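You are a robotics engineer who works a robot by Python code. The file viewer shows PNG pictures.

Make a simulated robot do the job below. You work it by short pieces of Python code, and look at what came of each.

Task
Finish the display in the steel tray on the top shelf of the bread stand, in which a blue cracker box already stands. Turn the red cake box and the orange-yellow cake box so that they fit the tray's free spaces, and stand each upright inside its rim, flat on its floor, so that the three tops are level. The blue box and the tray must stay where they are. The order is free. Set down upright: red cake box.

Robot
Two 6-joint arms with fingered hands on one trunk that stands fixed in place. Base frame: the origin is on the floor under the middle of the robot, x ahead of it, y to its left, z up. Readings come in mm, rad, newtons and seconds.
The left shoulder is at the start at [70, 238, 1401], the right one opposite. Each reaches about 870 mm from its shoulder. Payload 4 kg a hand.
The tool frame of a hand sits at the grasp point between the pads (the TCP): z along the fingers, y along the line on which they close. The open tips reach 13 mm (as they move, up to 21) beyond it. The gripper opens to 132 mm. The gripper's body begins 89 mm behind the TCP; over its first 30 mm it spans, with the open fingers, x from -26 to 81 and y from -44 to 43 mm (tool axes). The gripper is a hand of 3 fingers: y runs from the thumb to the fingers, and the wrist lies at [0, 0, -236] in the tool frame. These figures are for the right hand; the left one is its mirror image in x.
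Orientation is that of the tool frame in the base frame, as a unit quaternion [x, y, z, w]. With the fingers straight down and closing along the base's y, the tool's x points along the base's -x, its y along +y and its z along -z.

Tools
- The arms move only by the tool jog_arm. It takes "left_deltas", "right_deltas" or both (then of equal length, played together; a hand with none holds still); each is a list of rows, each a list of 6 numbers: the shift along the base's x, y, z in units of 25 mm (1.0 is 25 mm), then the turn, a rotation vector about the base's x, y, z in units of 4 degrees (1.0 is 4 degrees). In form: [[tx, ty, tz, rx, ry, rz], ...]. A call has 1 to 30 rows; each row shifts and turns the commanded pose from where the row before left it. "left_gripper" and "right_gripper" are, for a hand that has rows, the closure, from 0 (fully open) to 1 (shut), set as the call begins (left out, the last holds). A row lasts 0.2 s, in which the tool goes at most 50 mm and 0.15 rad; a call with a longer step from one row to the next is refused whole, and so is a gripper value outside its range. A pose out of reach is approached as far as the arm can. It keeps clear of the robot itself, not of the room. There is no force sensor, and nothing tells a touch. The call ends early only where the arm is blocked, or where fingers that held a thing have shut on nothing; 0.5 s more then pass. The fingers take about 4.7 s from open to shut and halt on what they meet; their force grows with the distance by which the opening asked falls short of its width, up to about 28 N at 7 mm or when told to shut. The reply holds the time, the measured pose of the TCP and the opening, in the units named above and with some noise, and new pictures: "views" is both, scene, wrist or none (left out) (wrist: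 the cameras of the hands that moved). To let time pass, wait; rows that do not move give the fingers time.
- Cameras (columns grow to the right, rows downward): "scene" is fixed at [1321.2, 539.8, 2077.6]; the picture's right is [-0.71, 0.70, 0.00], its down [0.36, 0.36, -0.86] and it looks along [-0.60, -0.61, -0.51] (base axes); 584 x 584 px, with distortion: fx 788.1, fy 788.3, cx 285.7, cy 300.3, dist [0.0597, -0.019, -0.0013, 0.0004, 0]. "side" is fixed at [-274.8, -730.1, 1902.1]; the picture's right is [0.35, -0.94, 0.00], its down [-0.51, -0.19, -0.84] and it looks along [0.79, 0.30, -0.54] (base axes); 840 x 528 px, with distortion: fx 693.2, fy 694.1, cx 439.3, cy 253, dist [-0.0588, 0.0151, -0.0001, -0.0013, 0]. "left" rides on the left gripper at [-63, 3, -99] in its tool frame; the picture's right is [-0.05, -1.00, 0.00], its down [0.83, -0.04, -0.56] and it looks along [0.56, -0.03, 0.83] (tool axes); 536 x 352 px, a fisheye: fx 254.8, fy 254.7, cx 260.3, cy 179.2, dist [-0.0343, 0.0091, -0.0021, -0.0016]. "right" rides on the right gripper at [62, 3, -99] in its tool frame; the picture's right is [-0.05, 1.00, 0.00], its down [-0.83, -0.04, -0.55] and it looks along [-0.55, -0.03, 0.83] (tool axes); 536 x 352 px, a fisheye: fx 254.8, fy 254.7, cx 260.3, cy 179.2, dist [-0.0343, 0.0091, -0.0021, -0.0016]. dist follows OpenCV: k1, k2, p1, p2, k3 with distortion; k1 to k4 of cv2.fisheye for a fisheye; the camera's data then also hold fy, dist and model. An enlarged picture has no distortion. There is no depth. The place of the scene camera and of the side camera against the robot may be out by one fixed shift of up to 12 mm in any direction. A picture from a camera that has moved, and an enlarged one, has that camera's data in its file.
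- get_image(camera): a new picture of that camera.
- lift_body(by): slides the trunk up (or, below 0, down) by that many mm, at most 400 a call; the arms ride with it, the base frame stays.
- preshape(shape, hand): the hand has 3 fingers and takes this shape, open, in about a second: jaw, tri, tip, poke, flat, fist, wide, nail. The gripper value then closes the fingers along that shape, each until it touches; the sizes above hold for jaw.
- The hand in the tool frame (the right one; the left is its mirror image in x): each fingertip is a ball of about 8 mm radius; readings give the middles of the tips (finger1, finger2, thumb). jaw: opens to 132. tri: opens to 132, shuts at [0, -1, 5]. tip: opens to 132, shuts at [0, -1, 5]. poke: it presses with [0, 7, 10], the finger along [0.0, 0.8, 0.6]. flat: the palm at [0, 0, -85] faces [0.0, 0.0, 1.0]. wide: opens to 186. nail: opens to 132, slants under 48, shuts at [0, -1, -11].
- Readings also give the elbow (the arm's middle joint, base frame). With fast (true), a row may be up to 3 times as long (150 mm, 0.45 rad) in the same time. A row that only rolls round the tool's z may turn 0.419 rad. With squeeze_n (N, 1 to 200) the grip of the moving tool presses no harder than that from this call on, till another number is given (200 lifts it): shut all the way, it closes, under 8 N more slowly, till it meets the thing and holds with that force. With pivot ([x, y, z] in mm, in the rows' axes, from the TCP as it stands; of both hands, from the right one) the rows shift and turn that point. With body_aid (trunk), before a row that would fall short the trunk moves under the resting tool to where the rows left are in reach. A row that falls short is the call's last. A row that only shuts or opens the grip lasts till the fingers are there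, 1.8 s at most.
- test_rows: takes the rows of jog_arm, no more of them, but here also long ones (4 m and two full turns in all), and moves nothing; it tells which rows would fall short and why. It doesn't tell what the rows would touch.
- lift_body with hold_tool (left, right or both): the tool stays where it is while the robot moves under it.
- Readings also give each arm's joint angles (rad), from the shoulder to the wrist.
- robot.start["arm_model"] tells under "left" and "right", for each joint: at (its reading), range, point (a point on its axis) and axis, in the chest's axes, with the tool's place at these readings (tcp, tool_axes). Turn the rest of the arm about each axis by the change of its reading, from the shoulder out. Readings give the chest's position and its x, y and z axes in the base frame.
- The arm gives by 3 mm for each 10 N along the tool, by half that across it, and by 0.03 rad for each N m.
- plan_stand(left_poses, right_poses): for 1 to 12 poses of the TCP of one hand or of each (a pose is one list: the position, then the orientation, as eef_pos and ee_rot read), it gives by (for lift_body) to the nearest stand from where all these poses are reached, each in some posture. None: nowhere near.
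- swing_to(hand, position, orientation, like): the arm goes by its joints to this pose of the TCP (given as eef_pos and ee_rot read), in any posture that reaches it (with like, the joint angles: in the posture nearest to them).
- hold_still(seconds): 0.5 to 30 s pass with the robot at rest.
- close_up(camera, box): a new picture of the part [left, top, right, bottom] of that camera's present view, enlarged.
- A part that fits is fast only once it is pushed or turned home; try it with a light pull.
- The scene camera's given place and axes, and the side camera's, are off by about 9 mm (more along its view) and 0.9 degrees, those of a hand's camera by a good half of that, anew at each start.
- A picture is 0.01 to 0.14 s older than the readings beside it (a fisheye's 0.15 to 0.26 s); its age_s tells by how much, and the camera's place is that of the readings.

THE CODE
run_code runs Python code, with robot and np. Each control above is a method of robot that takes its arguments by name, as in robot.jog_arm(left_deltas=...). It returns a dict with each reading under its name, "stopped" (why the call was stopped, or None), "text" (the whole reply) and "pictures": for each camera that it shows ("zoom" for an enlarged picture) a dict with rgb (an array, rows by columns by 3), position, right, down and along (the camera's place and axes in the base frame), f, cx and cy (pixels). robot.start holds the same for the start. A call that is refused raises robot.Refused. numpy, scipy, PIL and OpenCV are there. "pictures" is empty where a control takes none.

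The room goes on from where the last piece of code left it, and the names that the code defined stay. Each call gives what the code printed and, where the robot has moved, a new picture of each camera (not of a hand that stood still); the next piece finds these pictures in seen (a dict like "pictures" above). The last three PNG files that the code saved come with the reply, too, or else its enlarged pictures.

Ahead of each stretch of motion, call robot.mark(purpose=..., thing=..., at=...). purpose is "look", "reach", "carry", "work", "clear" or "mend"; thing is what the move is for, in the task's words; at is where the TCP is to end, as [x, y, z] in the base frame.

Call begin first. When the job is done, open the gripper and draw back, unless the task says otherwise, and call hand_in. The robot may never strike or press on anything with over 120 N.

Request:
begin()

```text
The code runs in /workdir/runs/start0.
time_s: 0.0
left_eef_pos: [659.1, 234.8, 1414.2]
left_ee_rot: [-0.001, 1.0, 0.001, -0.001]
left_width: 131.6
left_shape: jaw
left_fingertips: [[-12.7, 74.1, 5.0], [11.2, 73.7, 4.6], [0.7, -74.4, 3.6]]
left_joint angles: [1.962, 0.0, 0.0, 0.028, 0.0, -1.99, 1.571]
left_elbow: [354.9, 237.6, 1552.3]
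right_eef_pos: [384.2, -490.8, 1415.2]
right_ee_rot: [0.0, 1.0, 0.001, 0.0]
right_width: 131.9
right_shape: jaw
right_fingertips: [[11.8, 74.0, 4.5], [-12.6, 74.7, 4.6], [0.0, -75.8, 4.3]]
right_joint angles: [0.166, 2.234, 0.0, 1.669, -0.897, 1.674, 1.648]
right_elbow: [66.0, -488.9, 1602.3]
trunk travel left (down, up): [-847.0, 93.0]
chest position: [3.0, -1.6, 1400.6]
chest axes: [[1.0, 0.0002, -0.0027], [-0.0002, 1.0, 0.001], [0.0027, -0.001, 1.0]]
at 0 s; pictures: scene, right, left, side
```

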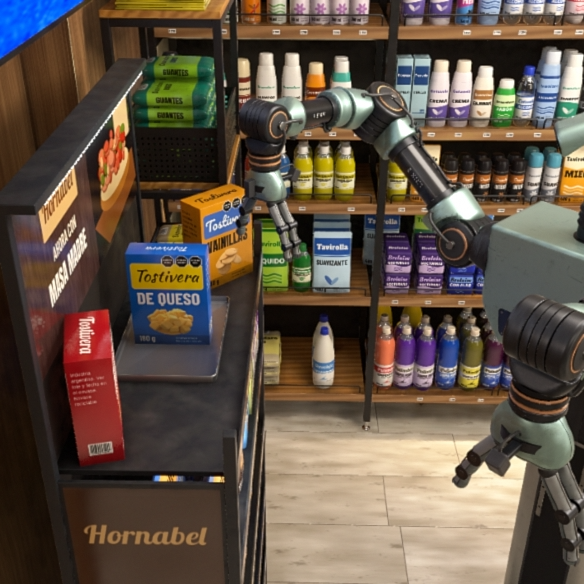

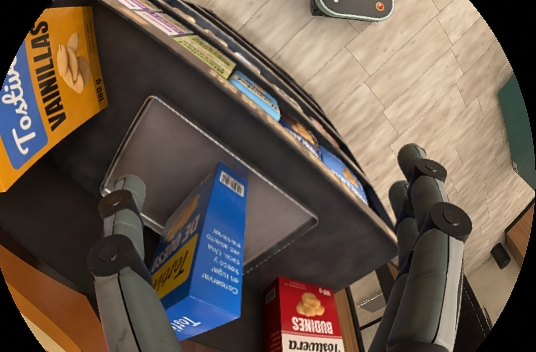

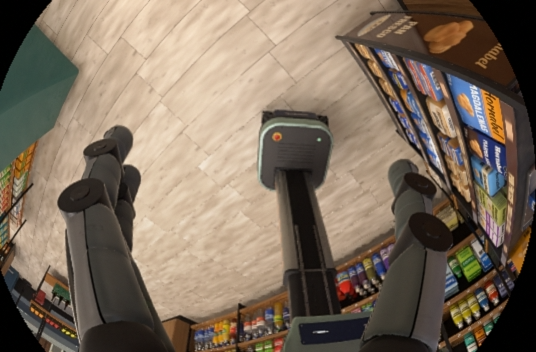

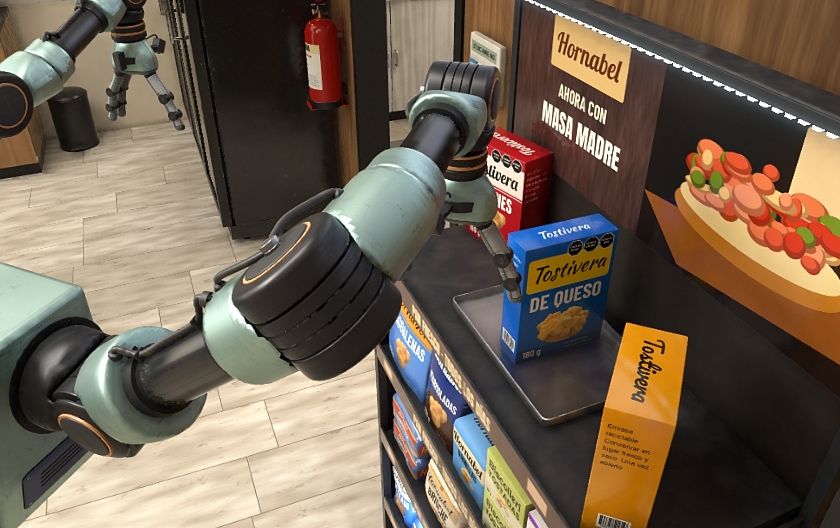

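```python
import json
print(robot.start.keys())
print(robot.start['arm_model'])
for k,v in robot.start['pictures'].items():
    print(k,{a:b for a,b in v.items() if a!='rgb'})
from PIL import Image
def save(p,name): Image.fromarray(np.asarray(p['rgb']).astype(np.uint8)).save(name)
z1=robot.close_up(camera='scene',box=[40,170,280,480])
print(z1['text']); print({a:b for a,b in z1['pictures']['zoom'].items() if a!='rgb'}, z1['pictures']['zoom']['rgb'].shape)
z2=robot.close_up(camera='side',box=[420,100,740,528])
print({a:b for a,b in z2['pictures']['zoom'].items() if a!='rgb'}, z2['pictures']['zoom']['rgb'].shape)
z3=robot.close_up(camera='right',box=[0,0,400,352])
print({a:b for a,b in z3['pictures']['zoom'].items() if a!='rgb'}, z3['pictures']['zoom']['rgb'].shape)
```

```text
dict_keys(['stopped', 'text', 'time_s', 'left_eef_pos', 'left_ee_rot', 'left_width', 'left_shape', 'left_fingertips', 'left_joint angles', 'left_elbow', 'right_eef_pos', 'right_ee_rot', 'right_width', 'right_shape', 'right_fingertips', 'right_joint angles', 'right_elbow', 'trunk travel left (down, up)', 'chest position', 'chest axes', 'pictures', 'arm_model'])
{'left': {'at': [1.96245, 0.0, 0.0, 0.02775, 0.0, -1.99002, 1.5708], 'range': [[-1.15192, 2.96706], [-0.40143, 2.56563], [0.0, 0.0], [0.03491, 2.51327], [-2.86234, 2.86234], [-2.00713, 2.00713], [-3.00197, 3.00197]], 'point': [[66.3, 169.2, 0.5], [66.3, 239.0, 0.4], [155.0, 239.1, 37.3], [350.7, 239.2, 151.1], [455.1, 239.2, 165.2], [650.7, 239.3, 253.1], [650.9, 239.3, 198.1]], 'axis': [[0.0, -1.0, 0.001], [-0.3842, 0.0009, 0.9233], [0.0, 0.0, 0.0], [0.0, -1.0, 0.001], [-0.9123, -0.0004, -0.4096], [0.0001, -1.0, 0.001], [-0.0028, 0.001, 1.0]], 'slides': [False, False, False, False, False, False, False], 'tcp': [651.4, 239.1, 16.7], 'tool_axes':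 [[-1.0, -0.0001, -0.0028], [-0.0001, 1.0, -0.001], [0.0028, -0.001, -1.0]]}, 'right': {'at': [0.16511, 2.23437, 0.0, 1.66888, -0.89692, 1.67307, 1.64794], 'range': [[-1.15192, 2.96706], [-0.40143, 2.56563], [0.0, 0.0], [0.03491, 2.51327], [-2.86234, 2.86234], [-2.00713, 2.00713], [-3.00197, 3.00197]], 'point': [[66.3, -166.5, 0.8], [66.3, -236.3, 0.8], [56.4, -312.0, 59.3], [62.8, -488.6, 200.8], [162.7, -504.2, 230.1], [375.3, -487.7, 253.0], [375.6, -487.7, 198.0]], 'axis': [[0.0, -1.0, 0.001], [-0.986, -0.0002, -0.1669], [0.0, 0.0, 0.0], [-0.1315, 0.6167, 0.7761], [0.9913, 0.0773, 0.1065], [-0.0776, 0.997, -0.0013], [0.0046, -0.001, -1.0]], 'slides': [False, False, False, False, False, False, False], 'tcp': [376.4, -487.9, 16.6], 'tool_axes': [[-1.0, -0.0005, -0.0046], [-0.0005, 1.0, -0.001], [0.0046, -0.001, -1.0]]}}
scene {'position': array([1321.2,  539.8, 2077.6]), 'right': array([-0.7143,  0.6999,  0.    ]), 'down': array([ 0.3561,  0.3634, -0.8609]), 'along': array([-0.6025, -0.6149, -0.5088]), 'f': 788.1, 'cx': 285.7, 'cy': 300.3, 'fy': 788.3, 'dist': array([ 0.0597, -0.019 , -0.0013,  0.0004,  0.    ]), 'model': 'radial', 'age_s': 0.118}
right {'position': array([ 321.8, -487.9, 1513.1]), 'right': array([0.0517, 0.9987, 0.0014]), 'down': array([ 0.8315, -0.0438,  0.5538]), 'along': array([ 0.5531, -0.0274, -0.8326]), 'f': 254.8, 'cx': 260.3, 'cy': 179.2, 'fy': 254.7, 'dist': array([-0.0343,  0.0091, -0.0021, -0.0016]), 'model': 'fisheye', 'age_s': 0.163}
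left {'position': array([ 722. ,  240.4, 1513.7]), 'right': array([ 0.053 , -0.9986, -0.0011]), 'down': array([-0.8298, -0.0448,  0.5564]), 'along': array([-0.5556, -0.0285, -0.8309]), 'f': 254.8, 'cx': 260.3, 'cy': 179.2, 'fy': 254.7, 'dist': array([-0.0343,  0.0091, -0.0021, -0.0016]), 'model': 'fisheye', 'age_s': 0.238}
side {'position': array([-274.8, -730.1, 1902.1]), 'right': array([ 0.3539, -0.9353,  0.    ]), 'down': array([-0.5076, -0.1921, -0.8399]), 'along': array([ 0.7855,  0.2972, -0.5428]), 'f': 693.2, 'cx': 439.3, 'cy': 253.0, 'fy': 694.1, 'dist': array([-0.0588,  0.0151, -0.0001, -0.0013,  0.    ]), 'model': 'radial', 'age_s': 0.113}
1.89 times; it has an f, cx and cy of its own
{'position': array([1321.2,  539.8, 2077.6]), 'right': array([-0.7143,  0.6999,  0.    ]), 'down': array([ 0.3561,  0.3634, -0.8609]), 'along': array([-0.6025, -0.6149, -0.5088]), 'f': 1488.4, 'cx': 528.1, 'cy': 245.4, 'age_s': 0.118} (584, 584, 3)
{'position': array([-274.8, -730.1, 1902.1]), 'right': array([ 0.3539, -0.9353,  0.    ]), 'down': array([-0.5076, -0.1921, -0.8399]), 'along': array([ 0.7855,  0.2972, -0.5428]), 'f': 837.0, 'cx': 290.0, 'cy': 187.1, 'age_s': 0.113} (526, 840, 3)
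{'position': array([ 321.8, -487.9, 1513.1]), 'right': array([0.0517, 0.9987, 0.0014]), 'down': array([ 0.8315, -0.0438,  0.5538]), 'along': array([ 0.5531, -0.0274, -0.8326]), 'f': 125.0, 'cx': 267.8, 'cy': 267.8, 'age_s': 0.163} (536, 536, 3)
at 0 s; pictures: 002_zoom.png, 003_zoom.png, 004_zoom.png
```

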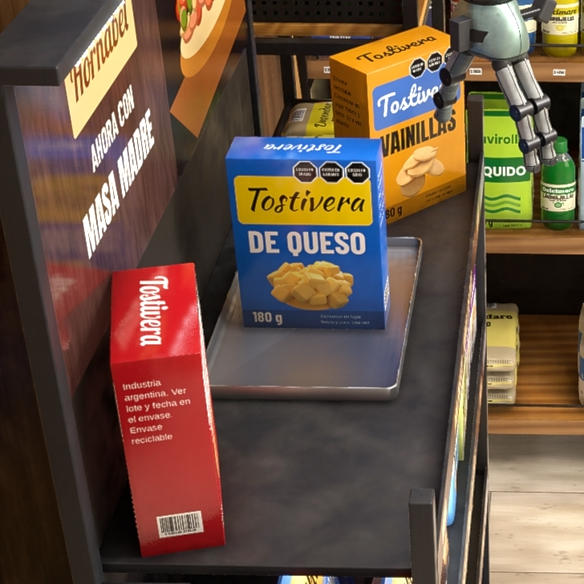

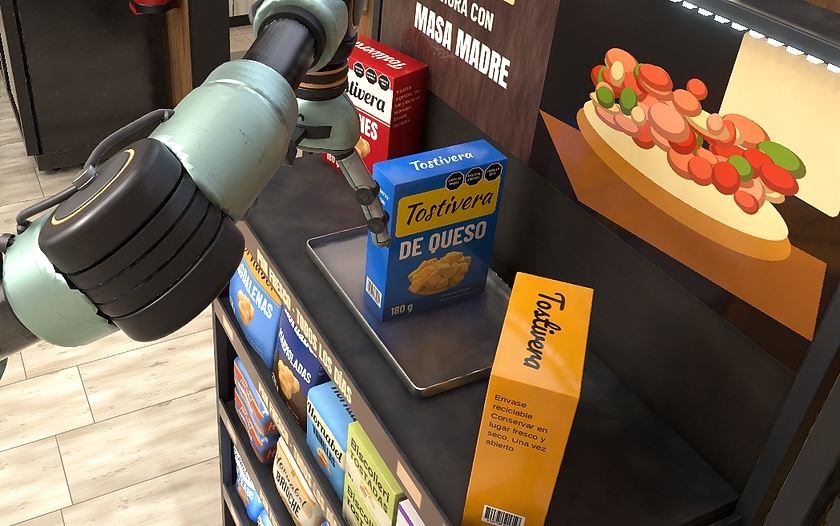

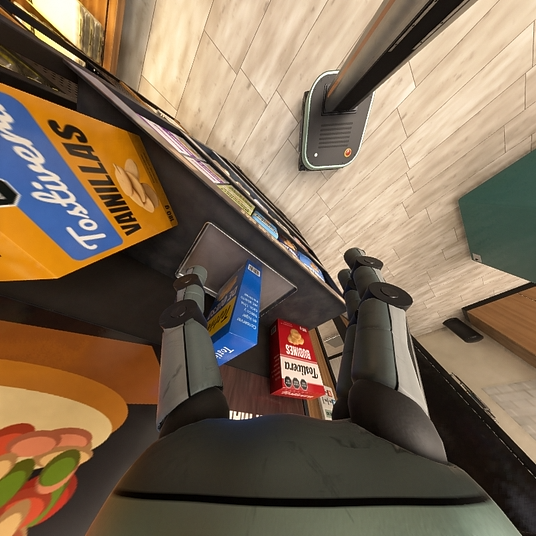

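```python
Z={}
def zoom(name,cam,box):
    r=robot.close_up(camera=cam,box=box); p=r['pictures']['zoom']; Z[name]=p
    print(name,r['text'],p['rgb'].shape,{a:b for a,b in p.items() if a!='rgb'})
    return p
zoom('sc_blue','scene',[100,230,260,390])
zoom('sd_blue','side',[440,200,680,440])
zoom('r_blue','right',[90,80,350,340])
```

```text
sc_blue 3.65 times; it has an f, cx and cy of its own (584, 584, 3) {'position': array([1321.2,  539.8, 2077.6]), 'right': array([-0.7143,  0.6999,  0.    ]), 'down': array([ 0.3561,  0.3634, -0.8609]), 'along': array([-0.6025, -0.6149, -0.5088]), 'f': 2878.4, 'cx': 676.9, 'cy': 256.4, 'age_s': 0.118}
sd_blue 2.17 times; it has an f, cx and cy of its own (526, 840, 3) {'position': array([-274.8, -730.1, 1902.1]), 'right': array([ 0.3539, -0.9353,  0.    ]), 'down': array([-0.5076, -0.1921, -0.8399]), 'along': array([ 0.7855,  0.2972, -0.5428]), 'f': 1503.5, 'cx': 154.8, 'cy': 115.6, 'age_s': 0.113}
r_blue 1.45 times; it has an f, cx and cy of its own (536, 536, 3) {'position': array([ 321.8, -487.9, 1513.1]), 'right': array([0.0517, 0.9987, 0.0014]), 'down': array([ 0.8315, -0.0438,  0.5538]), 'along': array([ 0.5531, -0.0274, -0.8326]), 'f': 368.6, 'cx': 371.6, 'cy': 186.5, 'age_s': 0.163}
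at 0 s; pictures: 005_zoom.png, 006_zoom.png, 007_zoom.png
```

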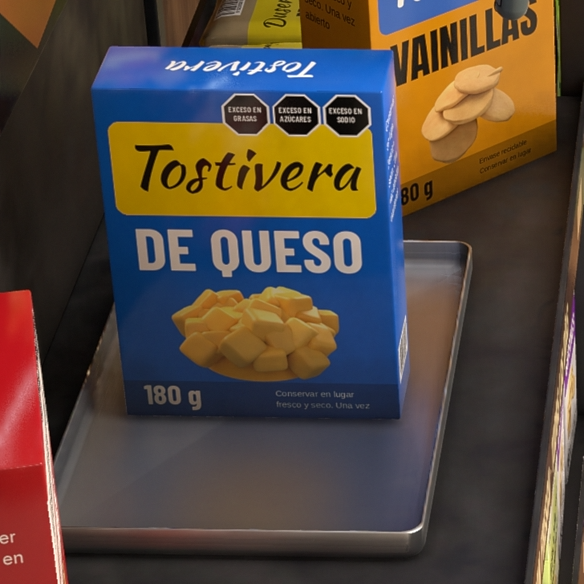

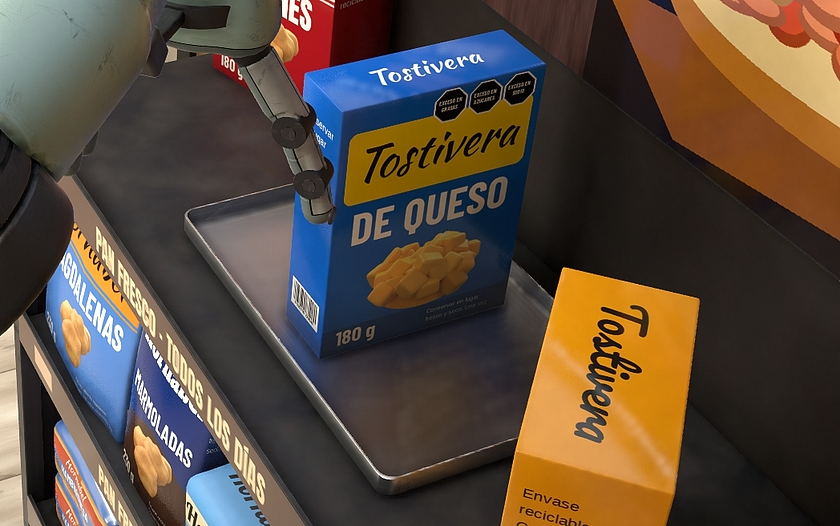

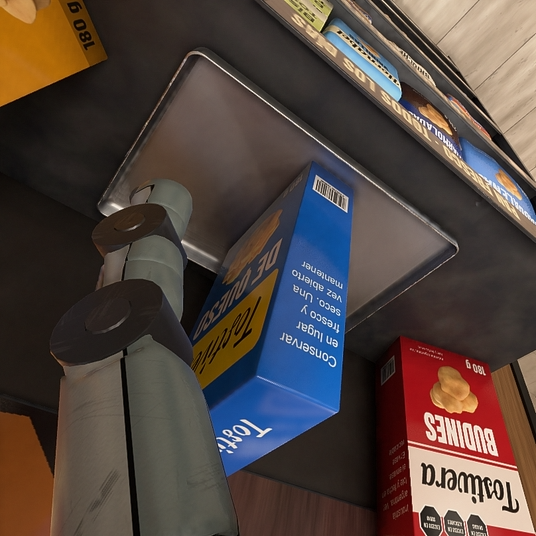

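```python
zoom('sc_red','scene',[10,300,190,480])
zoom('sd_red','side',[440,115,600,255])
zoom('r_red','right',[240,250,370,352])
```

```text
sc_red 3.26 times; it has an f, cx and cy of its own (584, 584, 3) {'position': array([1321.2,  539.8, 2077.6]), 'right': array([-0.7143,  0.6999,  0.    ]), 'down': array([ 0.3561,  0.3634, -0.8609]), 'along': array([-0.6025, -0.6149, -0.5088]), 'f': 2565.5, 'cx': 893.0, 'cy': 0.7, 'age_s': 0.118}
sd_red 3.74 times; it has an f, cx and cy of its own (526, 840, 3) {'position': array([-274.8, -730.1, 1902.1]), 'right': array([ 0.3539, -0.9353,  0.    ]), 'down': array([-0.5076, -0.1921, -0.8399]), 'along': array([ 0.7855,  0.2972, -0.5428]), 'f': 2591.7, 'cx': 116.2, 'cy': 518.2, 'age_s': 0.113}
r_red 3.13 times; it has an f, cx and cy of its own (536, 536, 3) {'position': array([ 321.8, -487.9, 1513.1]), 'right': array([0.0517, 0.9987, 0.0014]), 'down': array([ 0.8315, -0.0438,  0.5538]), 'along': array([ 0.5531, -0.0274, -0.8326]), 'f': 798.2, 'cx': 77.4, 'cy': -207.6, 'age_s': 0.163}
at 0 s; pictures: 008_zoom.png, 009_zoom.png, 010_zoom.png
```

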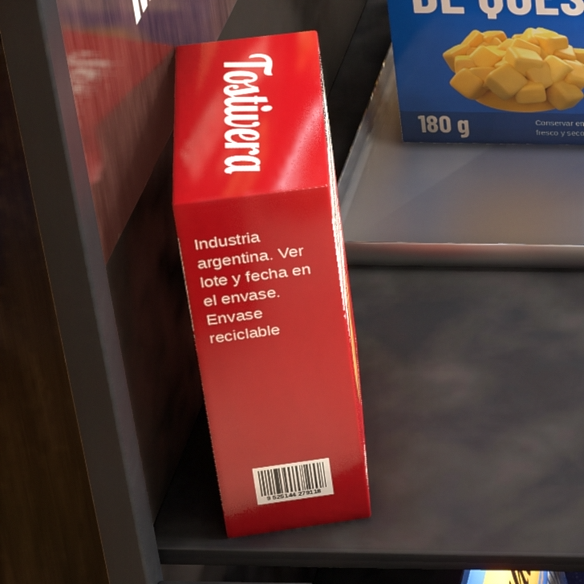

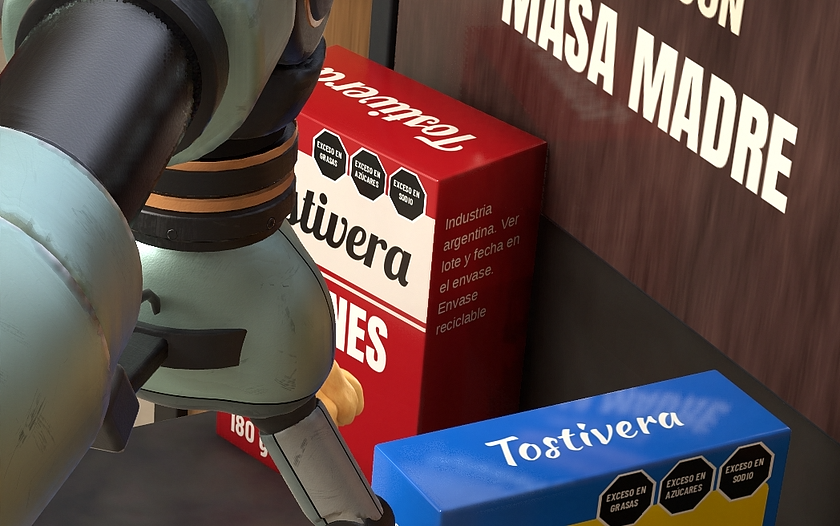

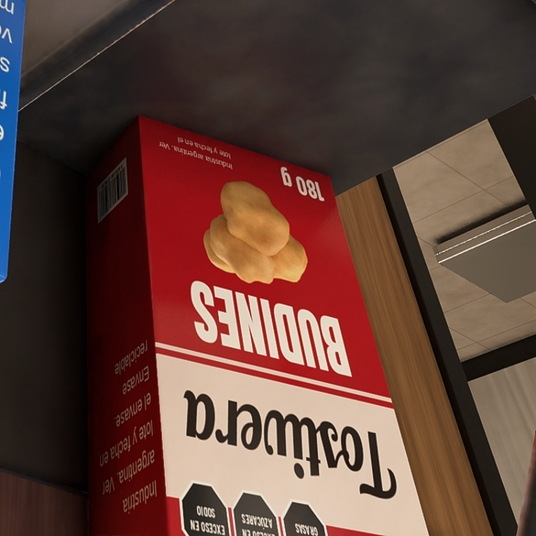

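```python
zoom('sc_or','scene',[160,175,285,300])
zoom('sd_or','side',[540,310,740,528])
zoom('r_or','right',[0,0,160,200])
```

```text
sc_or 4.68 times; it has an f, cx and cy of its own (584, 584, 3) {'position': array([1321.2,  539.8, 2077.6]), 'right': array([-0.7143,  0.6999,  0.    ]), 'down': array([ 0.3561,  0.3634, -0.8609]), 'along': array([-0.6025, -0.6149, -0.5088]), 'f': 3687.4, 'cx': 587.4, 'cy': 584.9, 'age_s': 0.118}
sd_or 2.35 times; it has an f, cx and cy of its own (526, 840, 3) {'position': array([-274.8, -730.1, 1902.1]), 'right': array([ 0.3539, -0.9353,  0.    ]), 'down': array([-0.5076, -0.1921, -0.8399]), 'along': array([ 0.7855,  0.2972, -0.5428]), 'f': 1631.6, 'cx': -60.5, 'cy': -134.3, 'age_s': 0.113}
r_or 0.92 times; it has an f, cx and cy of its own (536, 536, 3) {'position': array([ 321.8, -487.9, 1513.1]), 'right': array([0.0517, 0.9987, 0.0014]), 'down': array([ 0.8315, -0.0438,  0.5538]), 'along': array([ 0.5531, -0.0274, -0.8326]), 'f': 234.4, 'cx': 502.6, 'cy': 502.6, 'age_s': 0.163}
at 0 s; pictures: 011_zoom.png, 012_zoom.png, 013_zoom.png
```

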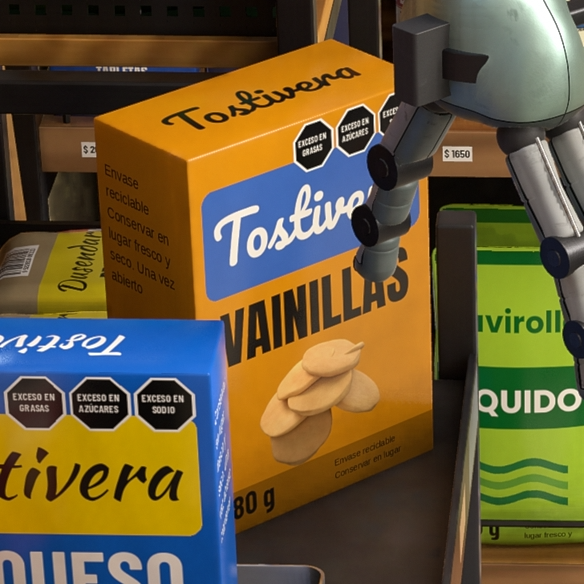

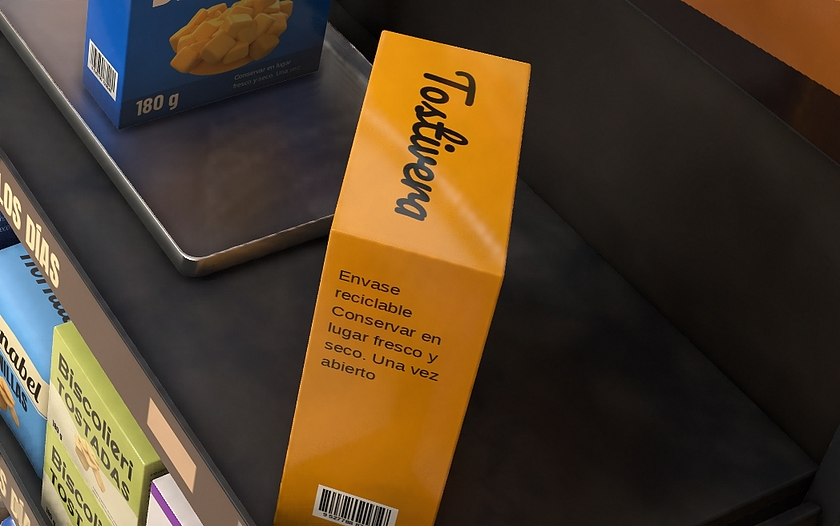

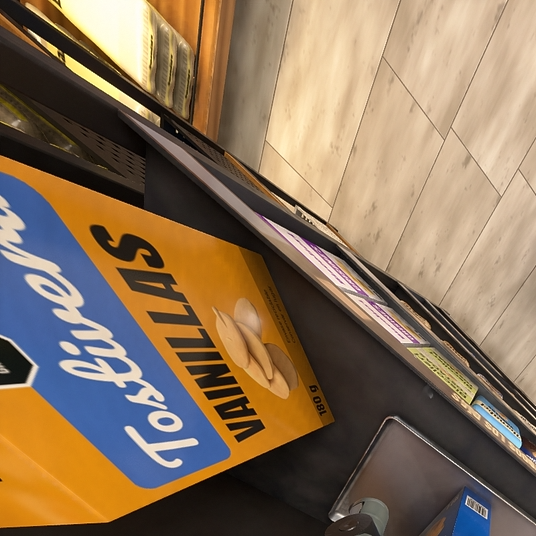

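```python
from scipy.optimize import least_squares
from scipy.spatial.transform import Rotation as Rot
import cv2
np.set_printoptions(precision=2,suppress=True,linewidth=160)
def camR(p):
    R=np.array([p['right'],p['down'],p['along']],float).T
    U,S,Vt=np.linalg.svd(R); return U@Vt
def ray(p,uv):
    d=camR(p)@np.array([(uv[0]-p['cx'])/p['f'],(uv[1]-p['cy'])/p['f'],1]); return np.array(p['position'],float),d/np.linalg.norm(d)
def tri(obs):
    A=np.zeros((3,3));b=np.zeros(3);rs=[]
    for n,uv in obs:
        o,d=ray(Z[n],uv);M=np.eye(3)-np.outer(d,d);A+=M;b+=M@o;rs.append((o,M))
    X=np.linalg.solve(A,b);return X,[np.linalg.norm(M@(X-o)) for o,M in rs]
print('blue top +u-v',tri([('sc_blue',(382,93)),('sd_blue',(305,73)),('r_blue',(339,411))]))
print('blue top -u-v',tri([('sc_blue',(392,51)),('sd_blue',(342,112)),('r_blue',(257,375))]))
print('blue top -u+v',tri([('sc_blue',(107,46)),('sd_blue',(546,64))]))
print('blue top +u+v',tri([('sc_blue',(91,88)),('sd_blue',(503,30))]))
print('blue bot +u-v',tri([('sc_blue',(399,419)),('sd_blue',(287,316)),('r_blue',(353,187))]))
print('blue bot -u-v',tri([('sc_blue',(409,372)),('sd_blue',(320,358)),('r_blue',(312,161))]))
print('red top -u+v',tri([('sc_red',(175,45)),('sd_red',(547,142))]))
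print('red top -u-v',tri([('sc_red',(317,30)),('sd_red',(439,181))]))
print('red top +u+v',tri([('sc_red',(173,204)),('sd_red',(336,45))]))
print('red bot +u-v',tri([('sc_red',(370,517)),('sd_red',(216,432)),('r_red',(331,176))]))
print('or top E1+n',tri([('sc_or',(187,160)),('sd_or',(382,30)),('r_or',(108,522))]))
print('or top E1-n',tri([('sc_or',(95,117)),('sd_or',(531,64))]))
print('or top E2-n',tri([('sc_or',(331,39)),('sd_or',(504,276))]))
print('or bot E2+n',tri([('sc_or',(433,449)),('r_or',(261,254))]))
zoom('sc_rh','scene',[220,160,330,270])
zoom('sd_lh','side',[80,20,210,150])
zoom('sc_lh','scene',[430,400,584,584])
```

```text
blue top +u-v (array([ 518.13, -516.65, 1408.26]), [np.float64(17.6914502004125), np.float64(14.410483720442508), np.float64(11.545642592940245)])
blue top -u-v (array([ 483.31, -551.14, 1407.56]), [np.float64(17.710779305989067), np.float64(13.291804831766143), np.float64(11.522609171396846)])
blue top -u+v (array([ 578.81, -664.55, 1401.3 ]), [np.float64(11.934455867400278), np.float64(11.93445586740027)])
blue top +u+v (array([ 612.72, -630.94, 1401.08]), [np.float64(12.507447066147757), np.float64(12.507447066147448)])
blue bot +u-v (array([ 520.04, -516.67, 1202.45]), [np.float64(15.587060320200985), np.float64(12.202018859116412), np.float64(6.451934135010108)])
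blue bot -u-v (array([ 486.15, -551.18, 1202.67]), [np.float64(17.28784435150029), np.float64(11.255494571068484), np.float64(8.352309732802242)])
red top -u+v (array([ 805.53, -522.74, 1397.62]), [np.float64(10.921500404904183), np.float64(10.921500404904128)])
red top -u-v (array([ 746.14, -486.11, 1397.78]), [np.float64(12.43328857163673), np.float64(12.433288571636782)])
red top +u+v (array([ 881.13, -399.29, 1397.47]), [np.float64(11.285484037353548), np.float64(11.285484037353742)])
red bot +u-v (array([ 831.6 , -351.19, 1204.85]), [np.float64(12.841454791078755), np.float64(15.635514119764819), np.float64(10.756992577894612)])
or top E1+n (array([ 381.91, -700.37, 1403.55]), [np.float64(19.577817442753958), np.float64(10.715103105997459), np.float64(12.86705174702793)])
or top E1-n (array([ 374.42, -771.04, 1397.25]), [np.float64(14.20881398297916), np.float64(14.208813982979267)])
or top E2-n (array([ 232.79, -768.75, 1396.16]), [np.float64(15.407135862283662), np.float64(15.40713586228353)])
or bot E2+n (array([ 228.47, -705.42, 1187.14]), [np.float64(13.686495564488045), np.float64(13.686495564488261)])
sc_rh 5.31 times; it has an f, cx and cy of its own (584, 584, 3) {'position': array([1321.2,  539.8, 2077.6]), 'right': array([-0.71,  0.7 ,  0.  ]), 'down': array([ 0.36,  0.36, -0.86]), 'along': array([-0.6 , -0.61, -0.51]), 'f': 4187.8, 'cx': 348.7, 'cy': 743.9, 'age_s': 0.118}
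sd_lh 3.93 times; it has an f, cx and cy of its own (526, 840, 3) {'position': array([-274.8, -730.1, 1902.1]), 'right': array([ 0.35, -0.94,  0.  ]), 'down': array([-0.51, -0.19, -0.84]), 'along': array([ 0.79,  0.3 , -0.54]), 'f': 2724.6, 'cx': 1592.8, 'cy': 932.6, 'age_s': 0.113}
sc_lh 3.20 times; it has an f, cx and cy of its own (584, 584, 3) {'position': array([1321.2,  539.8, 2077.6]), 'right': array([-0.71,  0.7 ,  0.  ]), 'down': array([ 0.36,  0.36, -0.86]), 'along': array([-0.6 , -0.61, -0.51]), 'f': 2521.7, 'cx': -370.6, 'cy': -316.6, 'age_s': 0.118}
at 0 s; pictures: 014_zoom.png, 015_zoom.png, 016_zoom.png
```

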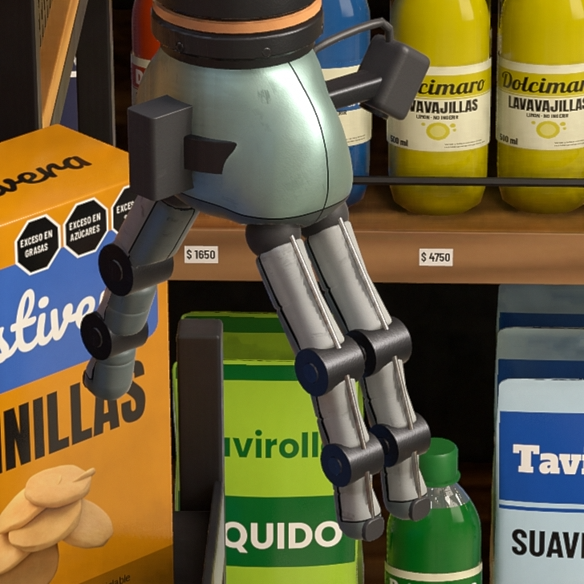

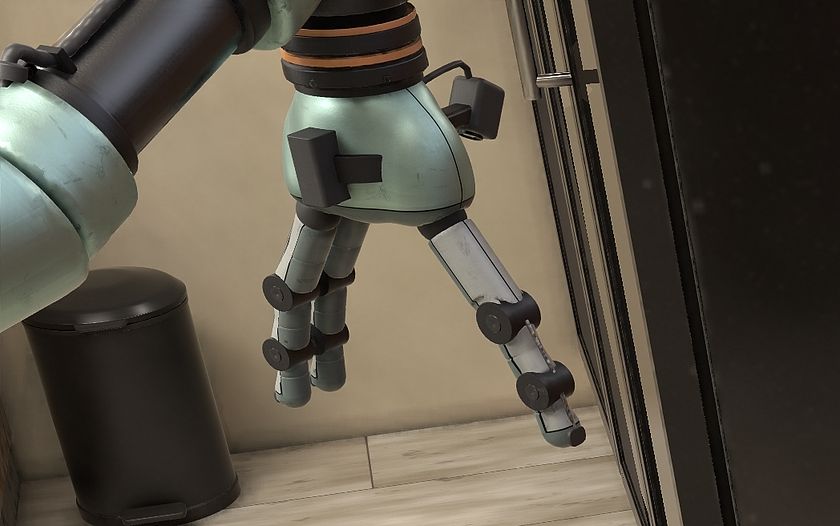

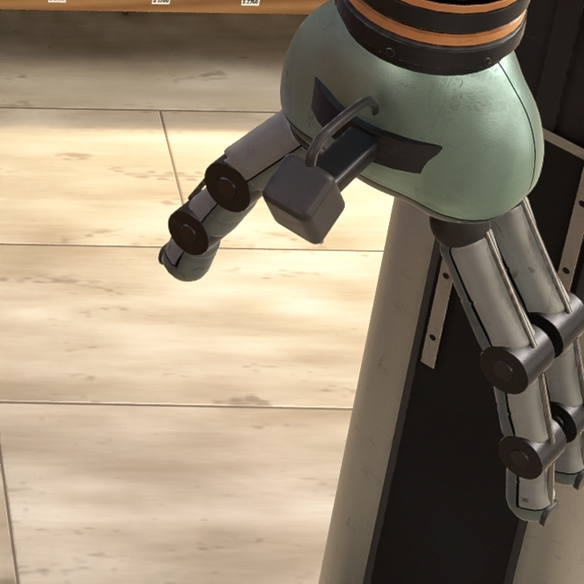

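```python
S=robot.start
def tips(r,h):
    R=Rot.from_quat(r[h+'_ee_rot']).as_matrix(); return np.array(r[h+'_eef_pos'])+np.array(r[h+'_fingertips'])@R.T
tr,tl=tips(S,'right'),tips(S,'left')
known=[('sc_rh',tr[2],(108,380)),('sc_rh',tr[1],(359,520)),('sc_rh',tr[0],(406,501)),
('sd_lh',tl[1],(293,391)),('sd_lh',tl[0],(328,375)),('sd_lh',tl[2],(560,429)),
('sc_lh',tl[2],(184,260)),('sc_lh',tl[0],(528,501)),('sd_blue',tr[2],(318,211))]
# box: cx,cy,yaw(of a), la, lb, z0, h ; b = a turned by -90 deg
obs=[('sc_blue','blue',(1,1,1),(91,88)),('sc_blue','blue',(-1,1,1),(107,46)),('sc_blue','blue',(-1,-1,1),(392,51)),('sc_blue','blue',(1,-1,1),(382,93)),
('sc_blue','blue',(1,1,0),(127,415)),('sc_blue','blue',(1,-1,0),(399,419)),('sc_blue','blue',(-1,-1,0),(409,372)),
('sd_blue','blue',(1,-1,1),(305,73)),('sd_blue','blue',(1,1,1),(503,30)),('sd_blue','blue',(-1,1,1),(546,64)),('sd_blue','blue',(-1,-1,1),(342,112)),
('sd_blue','blue',(-1,-1,0),(320,358)),('sd_blue','blue',(-1,1,0),(503,304)),('sd_blue','blue',(1,-1,0),(287,316)),
('r_blue','blue',(-1,-1,0),(312,161)),('r_blue','blue',(1,-1,0),(353,187)),('r_blue','blue',(-1,-1,1),(257,375)),('r_blue','blue',(1,-1,1),(339,411)),
('sc_red','red',(-1,1,1),(175,45)),('sc_red','red',(-1,-1,1),(317,30)),('sc_red','red',(1,1,1),(173,204)),('sc_red','red',(1,-1,1),(329,187)),('sc_red','red',(1,1,0),(227,537)),('sc_red','red',(1,-1,0),(370,517)),
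('sd_red','red',(1,1,1),(336,45)),('sd_red','red',(-1,1,1),(547,142)),('sd_red','red',(-1,-1,1),(439,181)),('sd_red','red',(1,-1,0),(216,432)),
('r_red','red',(-1,-1,0),(139,115)),('r_red','red',(1,-1,0),(331,176)),('r_red','red',(-1,1,0),(86,175)),
('sc_or','or',(1,1,1),(95,117)),('sc_or','or',(1,-1,1),(187,160)),('sc_or','or',(-1,1,1),(331,39)),('sc_or','or',(-1,-1,0),(433,449)),
('sd_or','or',(1,-1,1),(382,30)),('sd_or','or',(1,1,1),(531,64)),('sd_or','or',(-1,-1,1),(331,231)),('sd_or','or',(-1,1,1),(504,276)),
('r_or','or',(1,-1,0),(335,421)),('r_or','or',(-1,-1,0),(261,254)),('r_or','or',(1,-1,1),(108,522))]
def corner(b,s):
    a=np.array([np.cos(np.radians(b[2])),np.sin(np.radians(b[2])),0]);bb=np.array([a[1],-a[0],0])
    return np.array([b[0],b[1],b[5]+s[2]*b[6]])+s[0]*a*b[3]/2+s[1]*bb*b[4]/2
def camkey(n): return {'sc':'scene','sd':'side','r':'right','l':'left'}[n.split('_')[0]]
def campose(n,C):
    p=Z[n];c=C[camkey(n)];R=camR(p)
    return np.array(p['position'],float)+R@c[:3], R@Rot.from_rotvec(np.radians(c[3:])).as_matrix()
def proj(n,X,C):
    p=Z[n];o,R=campose(n,C);q=(np.asarray(X)-o)@R
    x=q[...,0]/q[...,2];y=q[...,1]/q[...,2]
    m=p.get('model')
    if m=='fisheye':
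        rr=np.hypot(q[...,0],q[...,1]);th=np.arctan2(rr,q[...,2]);k=p['dist']
        td=th*(1+k[0]*th**2+k[1]*th**4+k[2]*th**6+k[3]*th**8);x=td*q[...,0]/rr;y=td*q[...,1]/rr
    elif m=='radial':
        k=p['dist'];r2=x*x+y*y;g=1+k[0]*r2+k[1]*r2*r2+k[4]*r2**3
        x,y=x*g+2*k[2]*x*y+k[3]*(r2+2*x*x),y*g+k[2]*(r2+2*y*y)+2*k[3]*x*y
    return np.stack([p['cx']+p['f']*x,p['cy']+p.get('fy',p['f'])*y],-1)
def unpack(x):
    C={'scene':x[0:6],'side':x[6:12],'right':x[12:18]}
    B={'blue':x[18:25],'red':x[25:32],'or':x[32:39]}
    return C,B
def res(x):
    C,B=unpack(x);r=[]
    for n,X,uv in known: r+=list((proj(n,X,C)-uv)/3)
    for n,b,s,uv in obs: r+=list((proj(n,corner(B[b],s),C)-uv)/1.2)
    for k,sc in (('scene',1),('side',1),('right',.5)):
        r+=list(C[k][:3]/(np.array([7,7,10])*sc if sc==1 else 3))+list(C[k][3:]/(0.55*sc))
    r.append((B['red'][5]-B['or'][5])/0.3)
    return np.array(r)
x0=np.r_[np.zeros(18),[548,-590,42,50,150,1200,205],[817,-442,58,145,70,1200,205],[305,-735,0,145,70,1200,205]]
sol=least_squares(res,x0,loss='soft_l1');C,B=unpack(sol.x)
print(C);print(B);print(sol.cost)
sd=np.sqrt(np.diag(np.linalg.inv(sol.jac.T@sol.jac)));print(unpack(sd))
for n,X,uv in known: print(n,proj(n,X,C)-uv)
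for n,b,s,uv in obs: print(n,s,proj(n,corner(B[b],s),C)-uv)
```

```text
{'scene': array([ 2.03, -3.32,  8.43,  0.79, -0.53, -0.63]), 'side': array([-8.71, -1.45, -6.9 ,  0.2 , -0.27, -1.07]), 'right': array([-4.96, -6.12, -1.68,  0.1 , -0.02,  0.21])}
{'blue': array([ 547.14, -589.26,   45.1 ,   48.14,  149.11, 1219.33,  198.84]), 'red': array([ 814.3 , -433.38,   59.57,  144.26,   69.51, 1215.72,  198.33]), 'or': array([ 307.68, -735.94,    0.38,  144.3 ,   69.35, 1215.74,  199.01])}
19.906394982860114
({'scene': array([2.68, 2.12, 2.88, 0.09, 0.11, 0.08]), 'side': array([2.66, 2.01, 3.55, 0.11, 0.13, 0.11]), 'right': array([1.5 , 1.54, 1.02, 0.13, 0.13, 0.16])}, {'blue': array([1.17, 1.5 , 0.27, 0.57, 0.62, 1.23, 0.74]), 'red': array([1.1 , 1.52, 0.2 , 0.68, 0.46, 1.2 , 0.8 ]), 'or': array([1.52, 1.64, 0.21, 0.68, 0.54, 1.22, 0.68])})
sc_rh [-0.64 -1.49]
sc_rh [0.42 0.16]
sc_rh [ 1.52 -2.83]
sd_lh [0.5  1.27]
sd_lh [1.29 1.25]
sd_lh [-0.95  0.99]
sc_lh [3.76 0.23]
sc_lh [-1.69  0.77]
sd_blue [ 1.51 -0.79]
sc_blue (1, 1, 1) [ 0.01 -0.14]
sc_blue (-1, 1, 1) [2.19 1.03]
sc_blue (-1, -1, 1) [ 0.24 -0.03]
sc_blue (1, -1, 1) [ 0.08 -1.02]
sc_blue (1, 1, 0) [-0.88 -0.29]
sc_blue (1, -1, 0) [-0.1   0.09]
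sc_blue (-1, -1, 0) [-1.    0.11]
sd_blue (1, -1, 1) [0.18 0.53]
sd_blue (1, 1, 1) [-0.14 -0.41]
sd_blue (-1, 1, 1) [ 0.27 -0.2 ]
sd_blue (-1, -1, 1) [ 1.01 -0.56]
sd_blue (-1, -1, 0) [-0.67  0.64]
sd_blue (-1, 1, 0) [ 0.34 -0.04]
sd_blue (1, -1, 0) [-0.82 -0.07]
r_blue (-1, -1, 0) [ 1.05 -0.52]
r_blue (1, -1, 0) [0.62 2.71]
r_blue (-1, -1, 1) [-0.18  0.23]
r_blue (1, -1, 1) [-0.13 -1.05]
sc_red (-1, 1, 1) [0.49 0.95]
sc_red (-1, -1, 1) [-0.62  0.48]
sc_red (1, 1, 1) [0.09 0.35]
sc_red (1, -1, 1) [-0.46 -1.58]
sc_red (1, 1, 0) [0.2  0.27]
sc_red (1, -1, 0) [ 0.09 -0.83]
sd_red (1, 1, 1) [ 0.29 -0.94]
sd_red (-1, 1, 1) [1.08 0.25]
sd_red (-1, -1, 1) [-0.6   0.09]
sd_red (1, -1, 0) [-1.15 -0.02]
r_red (-1, -1, 0) [-0.01  0.26]
r_red (1, -1, 0) [-0.02  0.5 ]
r_red (-1, 1, 0) [-0.12 -1.56]
sc_or (1, 1, 1) [-1.19  0.35]
sc_or (1, -1, 1) [0.84 0.6 ]
sc_or (-1, 1, 1) [ 0.08 -0.45]
sc_or (-1, -1, 0) [-0.03  0.08]
sd_or (1, -1, 1) [ 0.17 -0.28]
sd_or (1, 1, 1) [-0.4   0.14]
sd_or (-1, -1, 1) [ 0.22 -0.68]
sd_or (-1, 1, 1) [-0.33  0.95]
r_or (1, -1, 0) [0.09 0.09]
r_or (-1, -1, 0) [-0.12  0.42]
r_or (1, -1, 1) [-0.51 -0.08]
at 0 s; pictures: none, as the robot has not moved
```

```python
for k,v in S['pictures'].items(): Z[{'scene':'sc','side':'sd','right':'r','left':'l'}[k]+'_0']=v
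def cray(n,uv):
    p=Z[n];o,R=campose(n,C);m=p.get('model')
    K=np.array([[p['f'],0,p['cx']],[0,p.get('fy',p['f']),p['cy']],[0,0,1.]]);pt=np.array([[uv]],float)
    if m=='fisheye': xy=cv2.fisheye.undistortPoints(pt,K,np.array(p['dist'],float))[0,0]
    elif m=='radial': xy=cv2.undistortPoints(pt,K,np.array(p['dist'],float))[0,0]
    else: xy=[(uv[0]-p['cx'])/p['f'],(uv[1]-p['cy'])/p['f']]
    d=R@np.array([xy[0],xy[1],1]);return o,d/np.linalg.norm(d)
def onz(n,uv,z):
    o,d=cray(n,uv);return o+d*(z-o[2])/d[2]
def ctri(ob):
    A=np.zeros((3,3));b=np.zeros(3);rs=[]
    for n,uv in ob:
        o,d=cray(n,uv);M=np.eye(3)-np.outer(d,d);A+=M;b+=M@o;rs.append((o,M))
    X=np.linalg.solve(A,b);return X,np.array([np.linalg.norm(M@(X-o)) for o,M in rs])
O=np.array([547.1,-589.3,0]);U=np.array([np.cos(np.radians(45)),np.sin(np.radians(45)),0]);V=np.array([U[1],-U[0],0])
def uvz(X): X=np.asarray(X)-O; return np.stack([X@U,X@V,X[...,2]],-1)
def W(u,v,z): return O+u*U+v*V+np.array([0,0,z])
print('corner -u -v',uvz(ctri([('sc_blue',(469,244)),('sd_blue',(387,479)),('r_blue',(194,50))])[0]))
print('corner +u -v',uvz(ctri([('sc_blue',(421,532)),('sd_blue',(186,212)),('r_blue',(458,248))])[0]))
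for z in (1228,1232):
  print(z)
  for n,uv in [('sc_blue',(100,529)),('sc_blue',(380,534)),('sc_blue',(430,500)),('sc_blue',(470,270)),('sc_blue',(440,240)),('sc_blue',(56,458)),('sc_blue',(110,316)),
             ('sd_blue',(200,206)),('sd_blue',(290,184)),('sd_blue',(200,240)),('sd_blue',(370,465)),('sd_blue',(410,474)),('sd_blue',(510,441)),('sd_blue',(520,266)),('sd_blue',(550,296)),
             ('r_blue',(215,60)),('r_blue',(445,237)),('r_blue',(180,68)),('r_blue',(104,192)),('r_blue',(440,266)),('r_blue',(355,326)),('r_blue',(200,266))]:
    print(n,uv,uvz(onz(n,uv,z)))
zoom('sc_top','scene',[0,40,200,240])
zoom('sd_top','side',[480,0,840,225])
zoom('sd_back','side',[600,250,840,528])
```

```text
corner -u -v [-147.51  -97.73 1232.43]
corner +u -v [ 145.86  -97.87 1231.95]
1228
sc_blue (100, 529) [ 143.95   64.26 1228.  ]
sc_blue (380, 534) [ 143.99  -78.28 1228.  ]
sc_blue (430, 500) [ 113.07 -100.65 1228.  ]
sc_blue (470, 270) [-124.03 -100.91 1228.  ]
sc_blue (440, 240) [-159.2  -79.9 1228. ]
sc_blue (56, 458) [  80.37  100.16 1228.  ]
sc_blue (110, 316) [ -65.14   99.98 1228.  ]
sd_blue (200, 206) [ 155.2  -80.7 1228. ]
sd_blue (290, 184) [ 154.75   -3.22 1228.  ]
sd_blue (200, 240) [ 116.45  -98.7  1228.  ]
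sd_blue (370, 465) [-129.88  -97.75 1228.  ]
sd_blue (410, 474) [-145.88  -78.93 1228.  ]
sd_blue (510, 441) [-146.12   -5.96 1228.  ]
sd_blue (520, 266) [  -0.82  103.5  1228.  ]
sd_blue (550, 296) [ -37.57  103.21 1228.  ]
r_blue (215, 60) [-133.02  -99.63 1228.  ]
r_blue (445, 237) [ 127.06  -96.81 1228.  ]
r_blue (180, 68) [-149.86  -76.62 1228.  ]
r_blue (104, 192) [-150.74   76.83 1228.  ]
r_blue (440, 266) [ 153.89  -65.58 1228.  ]
r_blue (355, 326) [ 152.55   73.83 1228.  ]
r_blue (200, 266) [ -38.62  105.73 1228.  ]
1232
sc_blue (100, 529) [ 149.58   62.76 1232.  ]
sc_blue (380, 534) [ 149.62  -79.11 1232.  ]
sc_blue (430, 500) [ 118.84 -101.36 1232.  ]
sc_blue (470, 270) [-117.14 -101.63 1232.  ]
sc_blue (440, 240) [-152.15  -80.72 1232.  ]
sc_blue (56, 458) [  86.29   98.5  1232.  ]
sc_blue (110, 316) [ -58.53   98.32 1232.  ]
sd_blue (200, 206) [ 150.27  -83.12 1232.  ]
sd_blue (290, 184) [ 149.82   -6.1  1232.  ]
sd_blue (200, 240) [ 111.75 -101.02 1232.  ]
sd_blue (370, 465) [-133.13 -100.07 1232.  ]
sd_blue (410, 474) [-149.04  -81.36 1232.  ]
sd_blue (510, 441) [-149.28   -8.82 1232.  ]
sd_blue (520, 266) [  -4.83   99.99 1232.  ]
sd_blue (550, 296) [ -41.37   99.7  1232.  ]
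r_blue (215, 60) [-132.48 -101.5  1232.  ]
r_blue (445, 237) [ 123.91  -98.72 1232.  ]
r_blue (180, 68) [-149.08  -78.81 1232.  ]
r_blue (104, 192) [-149.96   72.46 1232.  ]
r_blue (440, 266) [ 150.37  -67.93 1232.  ]
r_blue (355, 326) [ 149.05   69.51 1232.  ]
r_blue (200, 266) [ -39.42  100.95 1232.  ]
sc_top 2.94 times; it has an f, cx and cy of its own (584, 584, 3) {'position': array([1321.2,  539.8, 2077.6]), 'right': array([-0.71,  0.7 ,  0.  ]), 'down': array([ 0.36,  0.36, -0.86]), 'along': array([-0.6 , -0.61, -0.51]), 'f': 2318.7, 'cx': 834.2, 'cy': 759.4, 'age_s': 0.118}
sd_top 2.26 times; it has an f, cx and cy of its own (526, 840, 3) {'position': array([-274.8, -730.1, 1902.1]), 'right': array([ 0.35, -0.94,  0.  ]), 'down': array([-0.51, -0.19, -0.84]), 'along': array([ 0.79,  0.3 , -0.54]), 'f': 1567.4, 'cx': -92.1, 'cy': 588.0, 'age_s': 0.113}
sd_back 1.84 times; it has an f, cx and cy of its own (526, 840, 3) {'position': array([-274.8, -730.1, 1902.1]), 'right': array([ 0.35, -0.94,  0.  ]), 'down': array([-0.51, -0.19, -0.84]), 'along': array([ 0.79,  0.3 , -0.54]), 'f': 1275.7, 'cx': 1.7, 'cy': 5.5, 'age_s': 0.113}
at 0 s; pictures: 017_zoom.png, 018_zoom.png, 019_zoom.png
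```

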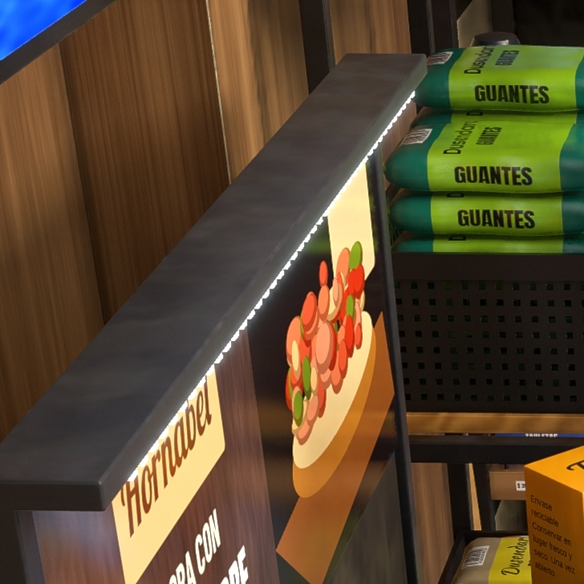

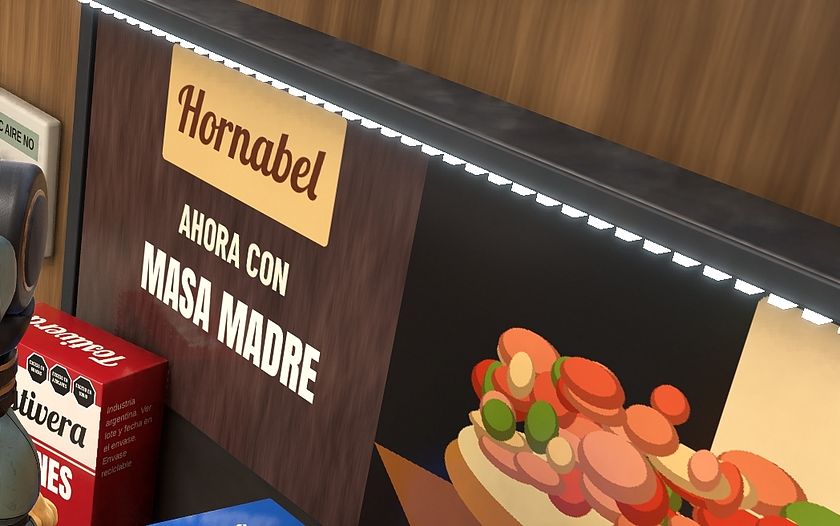

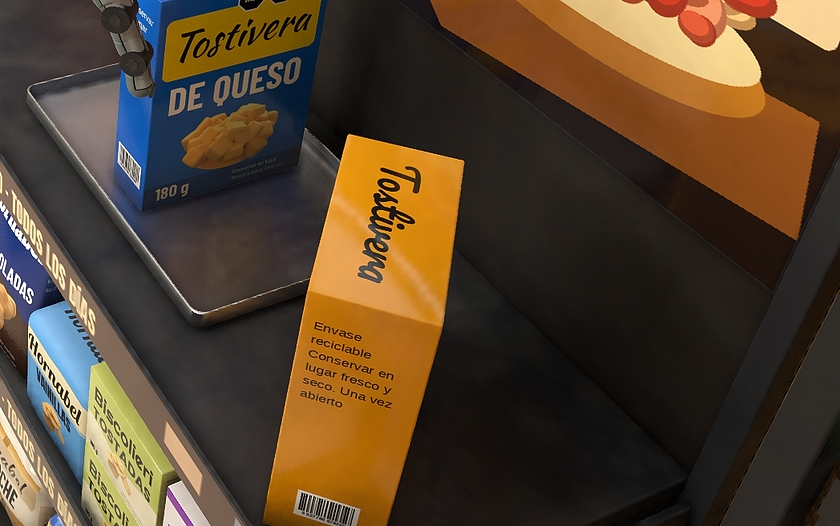

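```python
def onv(n,uv,v):
    o,d=cray(n,uv);return o+d*(v-(o-O)@V)/(d@V)
def onu(n,uv,u):
    o,d=cray(n,uv);return o+d*(u-(o-O)@U)/(d@U)
for k in B:
    print(k,[uvz(corner(B[k],(a,b,1))) for a in (-1,1) for b in (-1,1)], uvz(corner(B[k],(0,0,1))))
print('label corner',uvz(ctri([('sc_top',(226,452)),('sd_top',(327,247))])[0]),ctri([('sc_top',(226,452)),('sd_top',(327,247))])[1])
print('label corner2',uvz(ctri([('sc_0',(45,243)),('sd_top',(163,159))])[0]))
print('board tip',uvz(ctri([('sc_top',(276,551)),('sd_top',(375,442))])[0]))
for uv in [(470,262),(690,470),(610,505)]: print('back foot',uvz(onz('sd_back',uv,1215.7)))
for uv in [(158,548),(450,557)]: print('end',uvz(onz('sc_red',uv,1215.7)))
print('cap front top edge, by v')
for v in (80,90,100,110,120,130,140):
    print(v,[uvz(onv(n,uv,v)) for n,uv in [('sc_top',(104,484)),('sc_top',(426,55)),('sd_top',(840,275)),('sd_top',(160,2))]])
print('cap front low edge', uvz(onv('sc_top',(104,511),110)))
zoom('sc_end','scene',[0,190,300,500])
zoom('sd_tray','side',[510,360,620,440])
zoom('r_tray','right',[95,85,215,215])
```

```text
blue [array([ -24.14,  -74.51, 1418.17]), array([ -23.89,   74.59, 1418.17]), array([  24.  ,  -74.6 , 1418.17]), array([  24.25,   74.51, 1418.17])] [   0.05   -0.   1418.17]
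red [array([ 220.64,   63.19, 1414.05]), array([ 238.12,  130.46, 1414.05]), array([ 360.26,   26.91, 1414.05]), array([ 377.74,   94.18, 1414.05])] [ 299.19   78.69 1414.05]
or [array([-299.99, -140.96, 1414.75]), array([-348.7 ,  -91.6 , 1414.75]), array([-197.27,  -39.61, 1414.75]), array([-245.98,    9.76, 1414.75])] [-272.99  -65.6  1414.75]
label corner [  79.47  130.71 1557.65] [1.23 1.23]
label corner2 [ 273.19  129.92 1558.56]
board tip [   2.19  130.32 1457.97]
back foot [-168.7   134.03 1215.7 ]
back foot [-374.9   136.21 1215.7 ]
back foot [-374.38   68.23 1215.7 ]
end [ 386.4   126.15 1215.7 ]
end [ 388.68  -18.04 1215.7 ]
cap front top edge, by v
80 [array([ 422.74,   80.  , 1682.97]), array([-360.95,   80.  , 1684.23]), array([-292.38,   80.  , 1682.92]), array([ 219.25,   80.  , 1681.75])]
90 [array([ 395.29,   90.  , 1671.16]), array([-411.94,   90.  , 1672.46]), array([-285.57,   90.  , 1679.  ]), array([ 235.01,   90.  , 1677.81])]
100 [array([ 367.83,  100.  , 1659.35]), array([-462.93,  100.  , 1660.69]), array([-278.76,  100.  , 1675.08]), array([ 250.77,  100.  , 1673.87])]
110 [array([ 340.38,  110.  , 1647.54]), array([-513.92,  110.  , 1648.92]), array([-271.95,  110.  , 1671.16]), array([ 266.53,  110.  , 1669.92])]
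120 [array([ 312.93,  120.  , 1635.73]), array([-564.91,  120.  , 1637.14]), array([-265.14,  120.  , 1667.24]), array([ 282.3 ,  120.  , 1665.98])]
130 [array([ 285.47,  130.  , 1623.93]), array([-615.9 ,  130.  , 1625.37]), array([-258.32,  130.  , 1663.32]), array([ 298.06,  130.  , 1662.04])]
140 [array([ 258.02,  140.  , 1612.12]), array([-666.89,  140.  , 1613.6 ]), array([-251.51,  140.  , 1659.39]), array([ 313.82,  140.  , 1658.1 ])]
cap front low edge [ 346.1   110.   1636.35]
sc_end 1.89 times; it has an f, cx and cy of its own (584, 584, 3) {'position': array([1321.2,  539.8, 2077.6]), 'right': array([-0.71,  0.7 ,  0.  ]), 'down': array([ 0.36,  0.36, -0.86]), 'along': array([-0.6 , -0.61, -0.51]), 'f': 1488.8, 'cx': 546.4, 'cy': 207.8, 'age_s': 0.118}
sd_tray 6.46 times; it has an f, cx and cy of its own (526, 840, 3) {'position': array([-274.8, -730.1, 1902.1]), 'right': array([ 0.35, -0.94,  0.  ]), 'down': array([-0.51, -0.19, -0.84]), 'along': array([ 0.79,  0.3 , -0.54]), 'f': 4480.0, 'cx': -398.9, 'cy': -692.2, 'age_s': 0.113}
r_tray 3.26 times; it has an f, cx and cy of its own (536, 536, 3) {'position': array([ 321.8, -487.9, 1513.1]), 'right': array([0.05, 1.  , 0.  ]), 'down': array([ 0.83, -0.04,  0.55]), 'along': array([ 0.55, -0.03, -0.83]), 'f': 831.8, 'cx': 686.4, 'cy': 393.5, 'age_s': 0.163}
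at 0 s; pictures: 020_zoom.png, 021_zoom.png, 022_zoom.png
```

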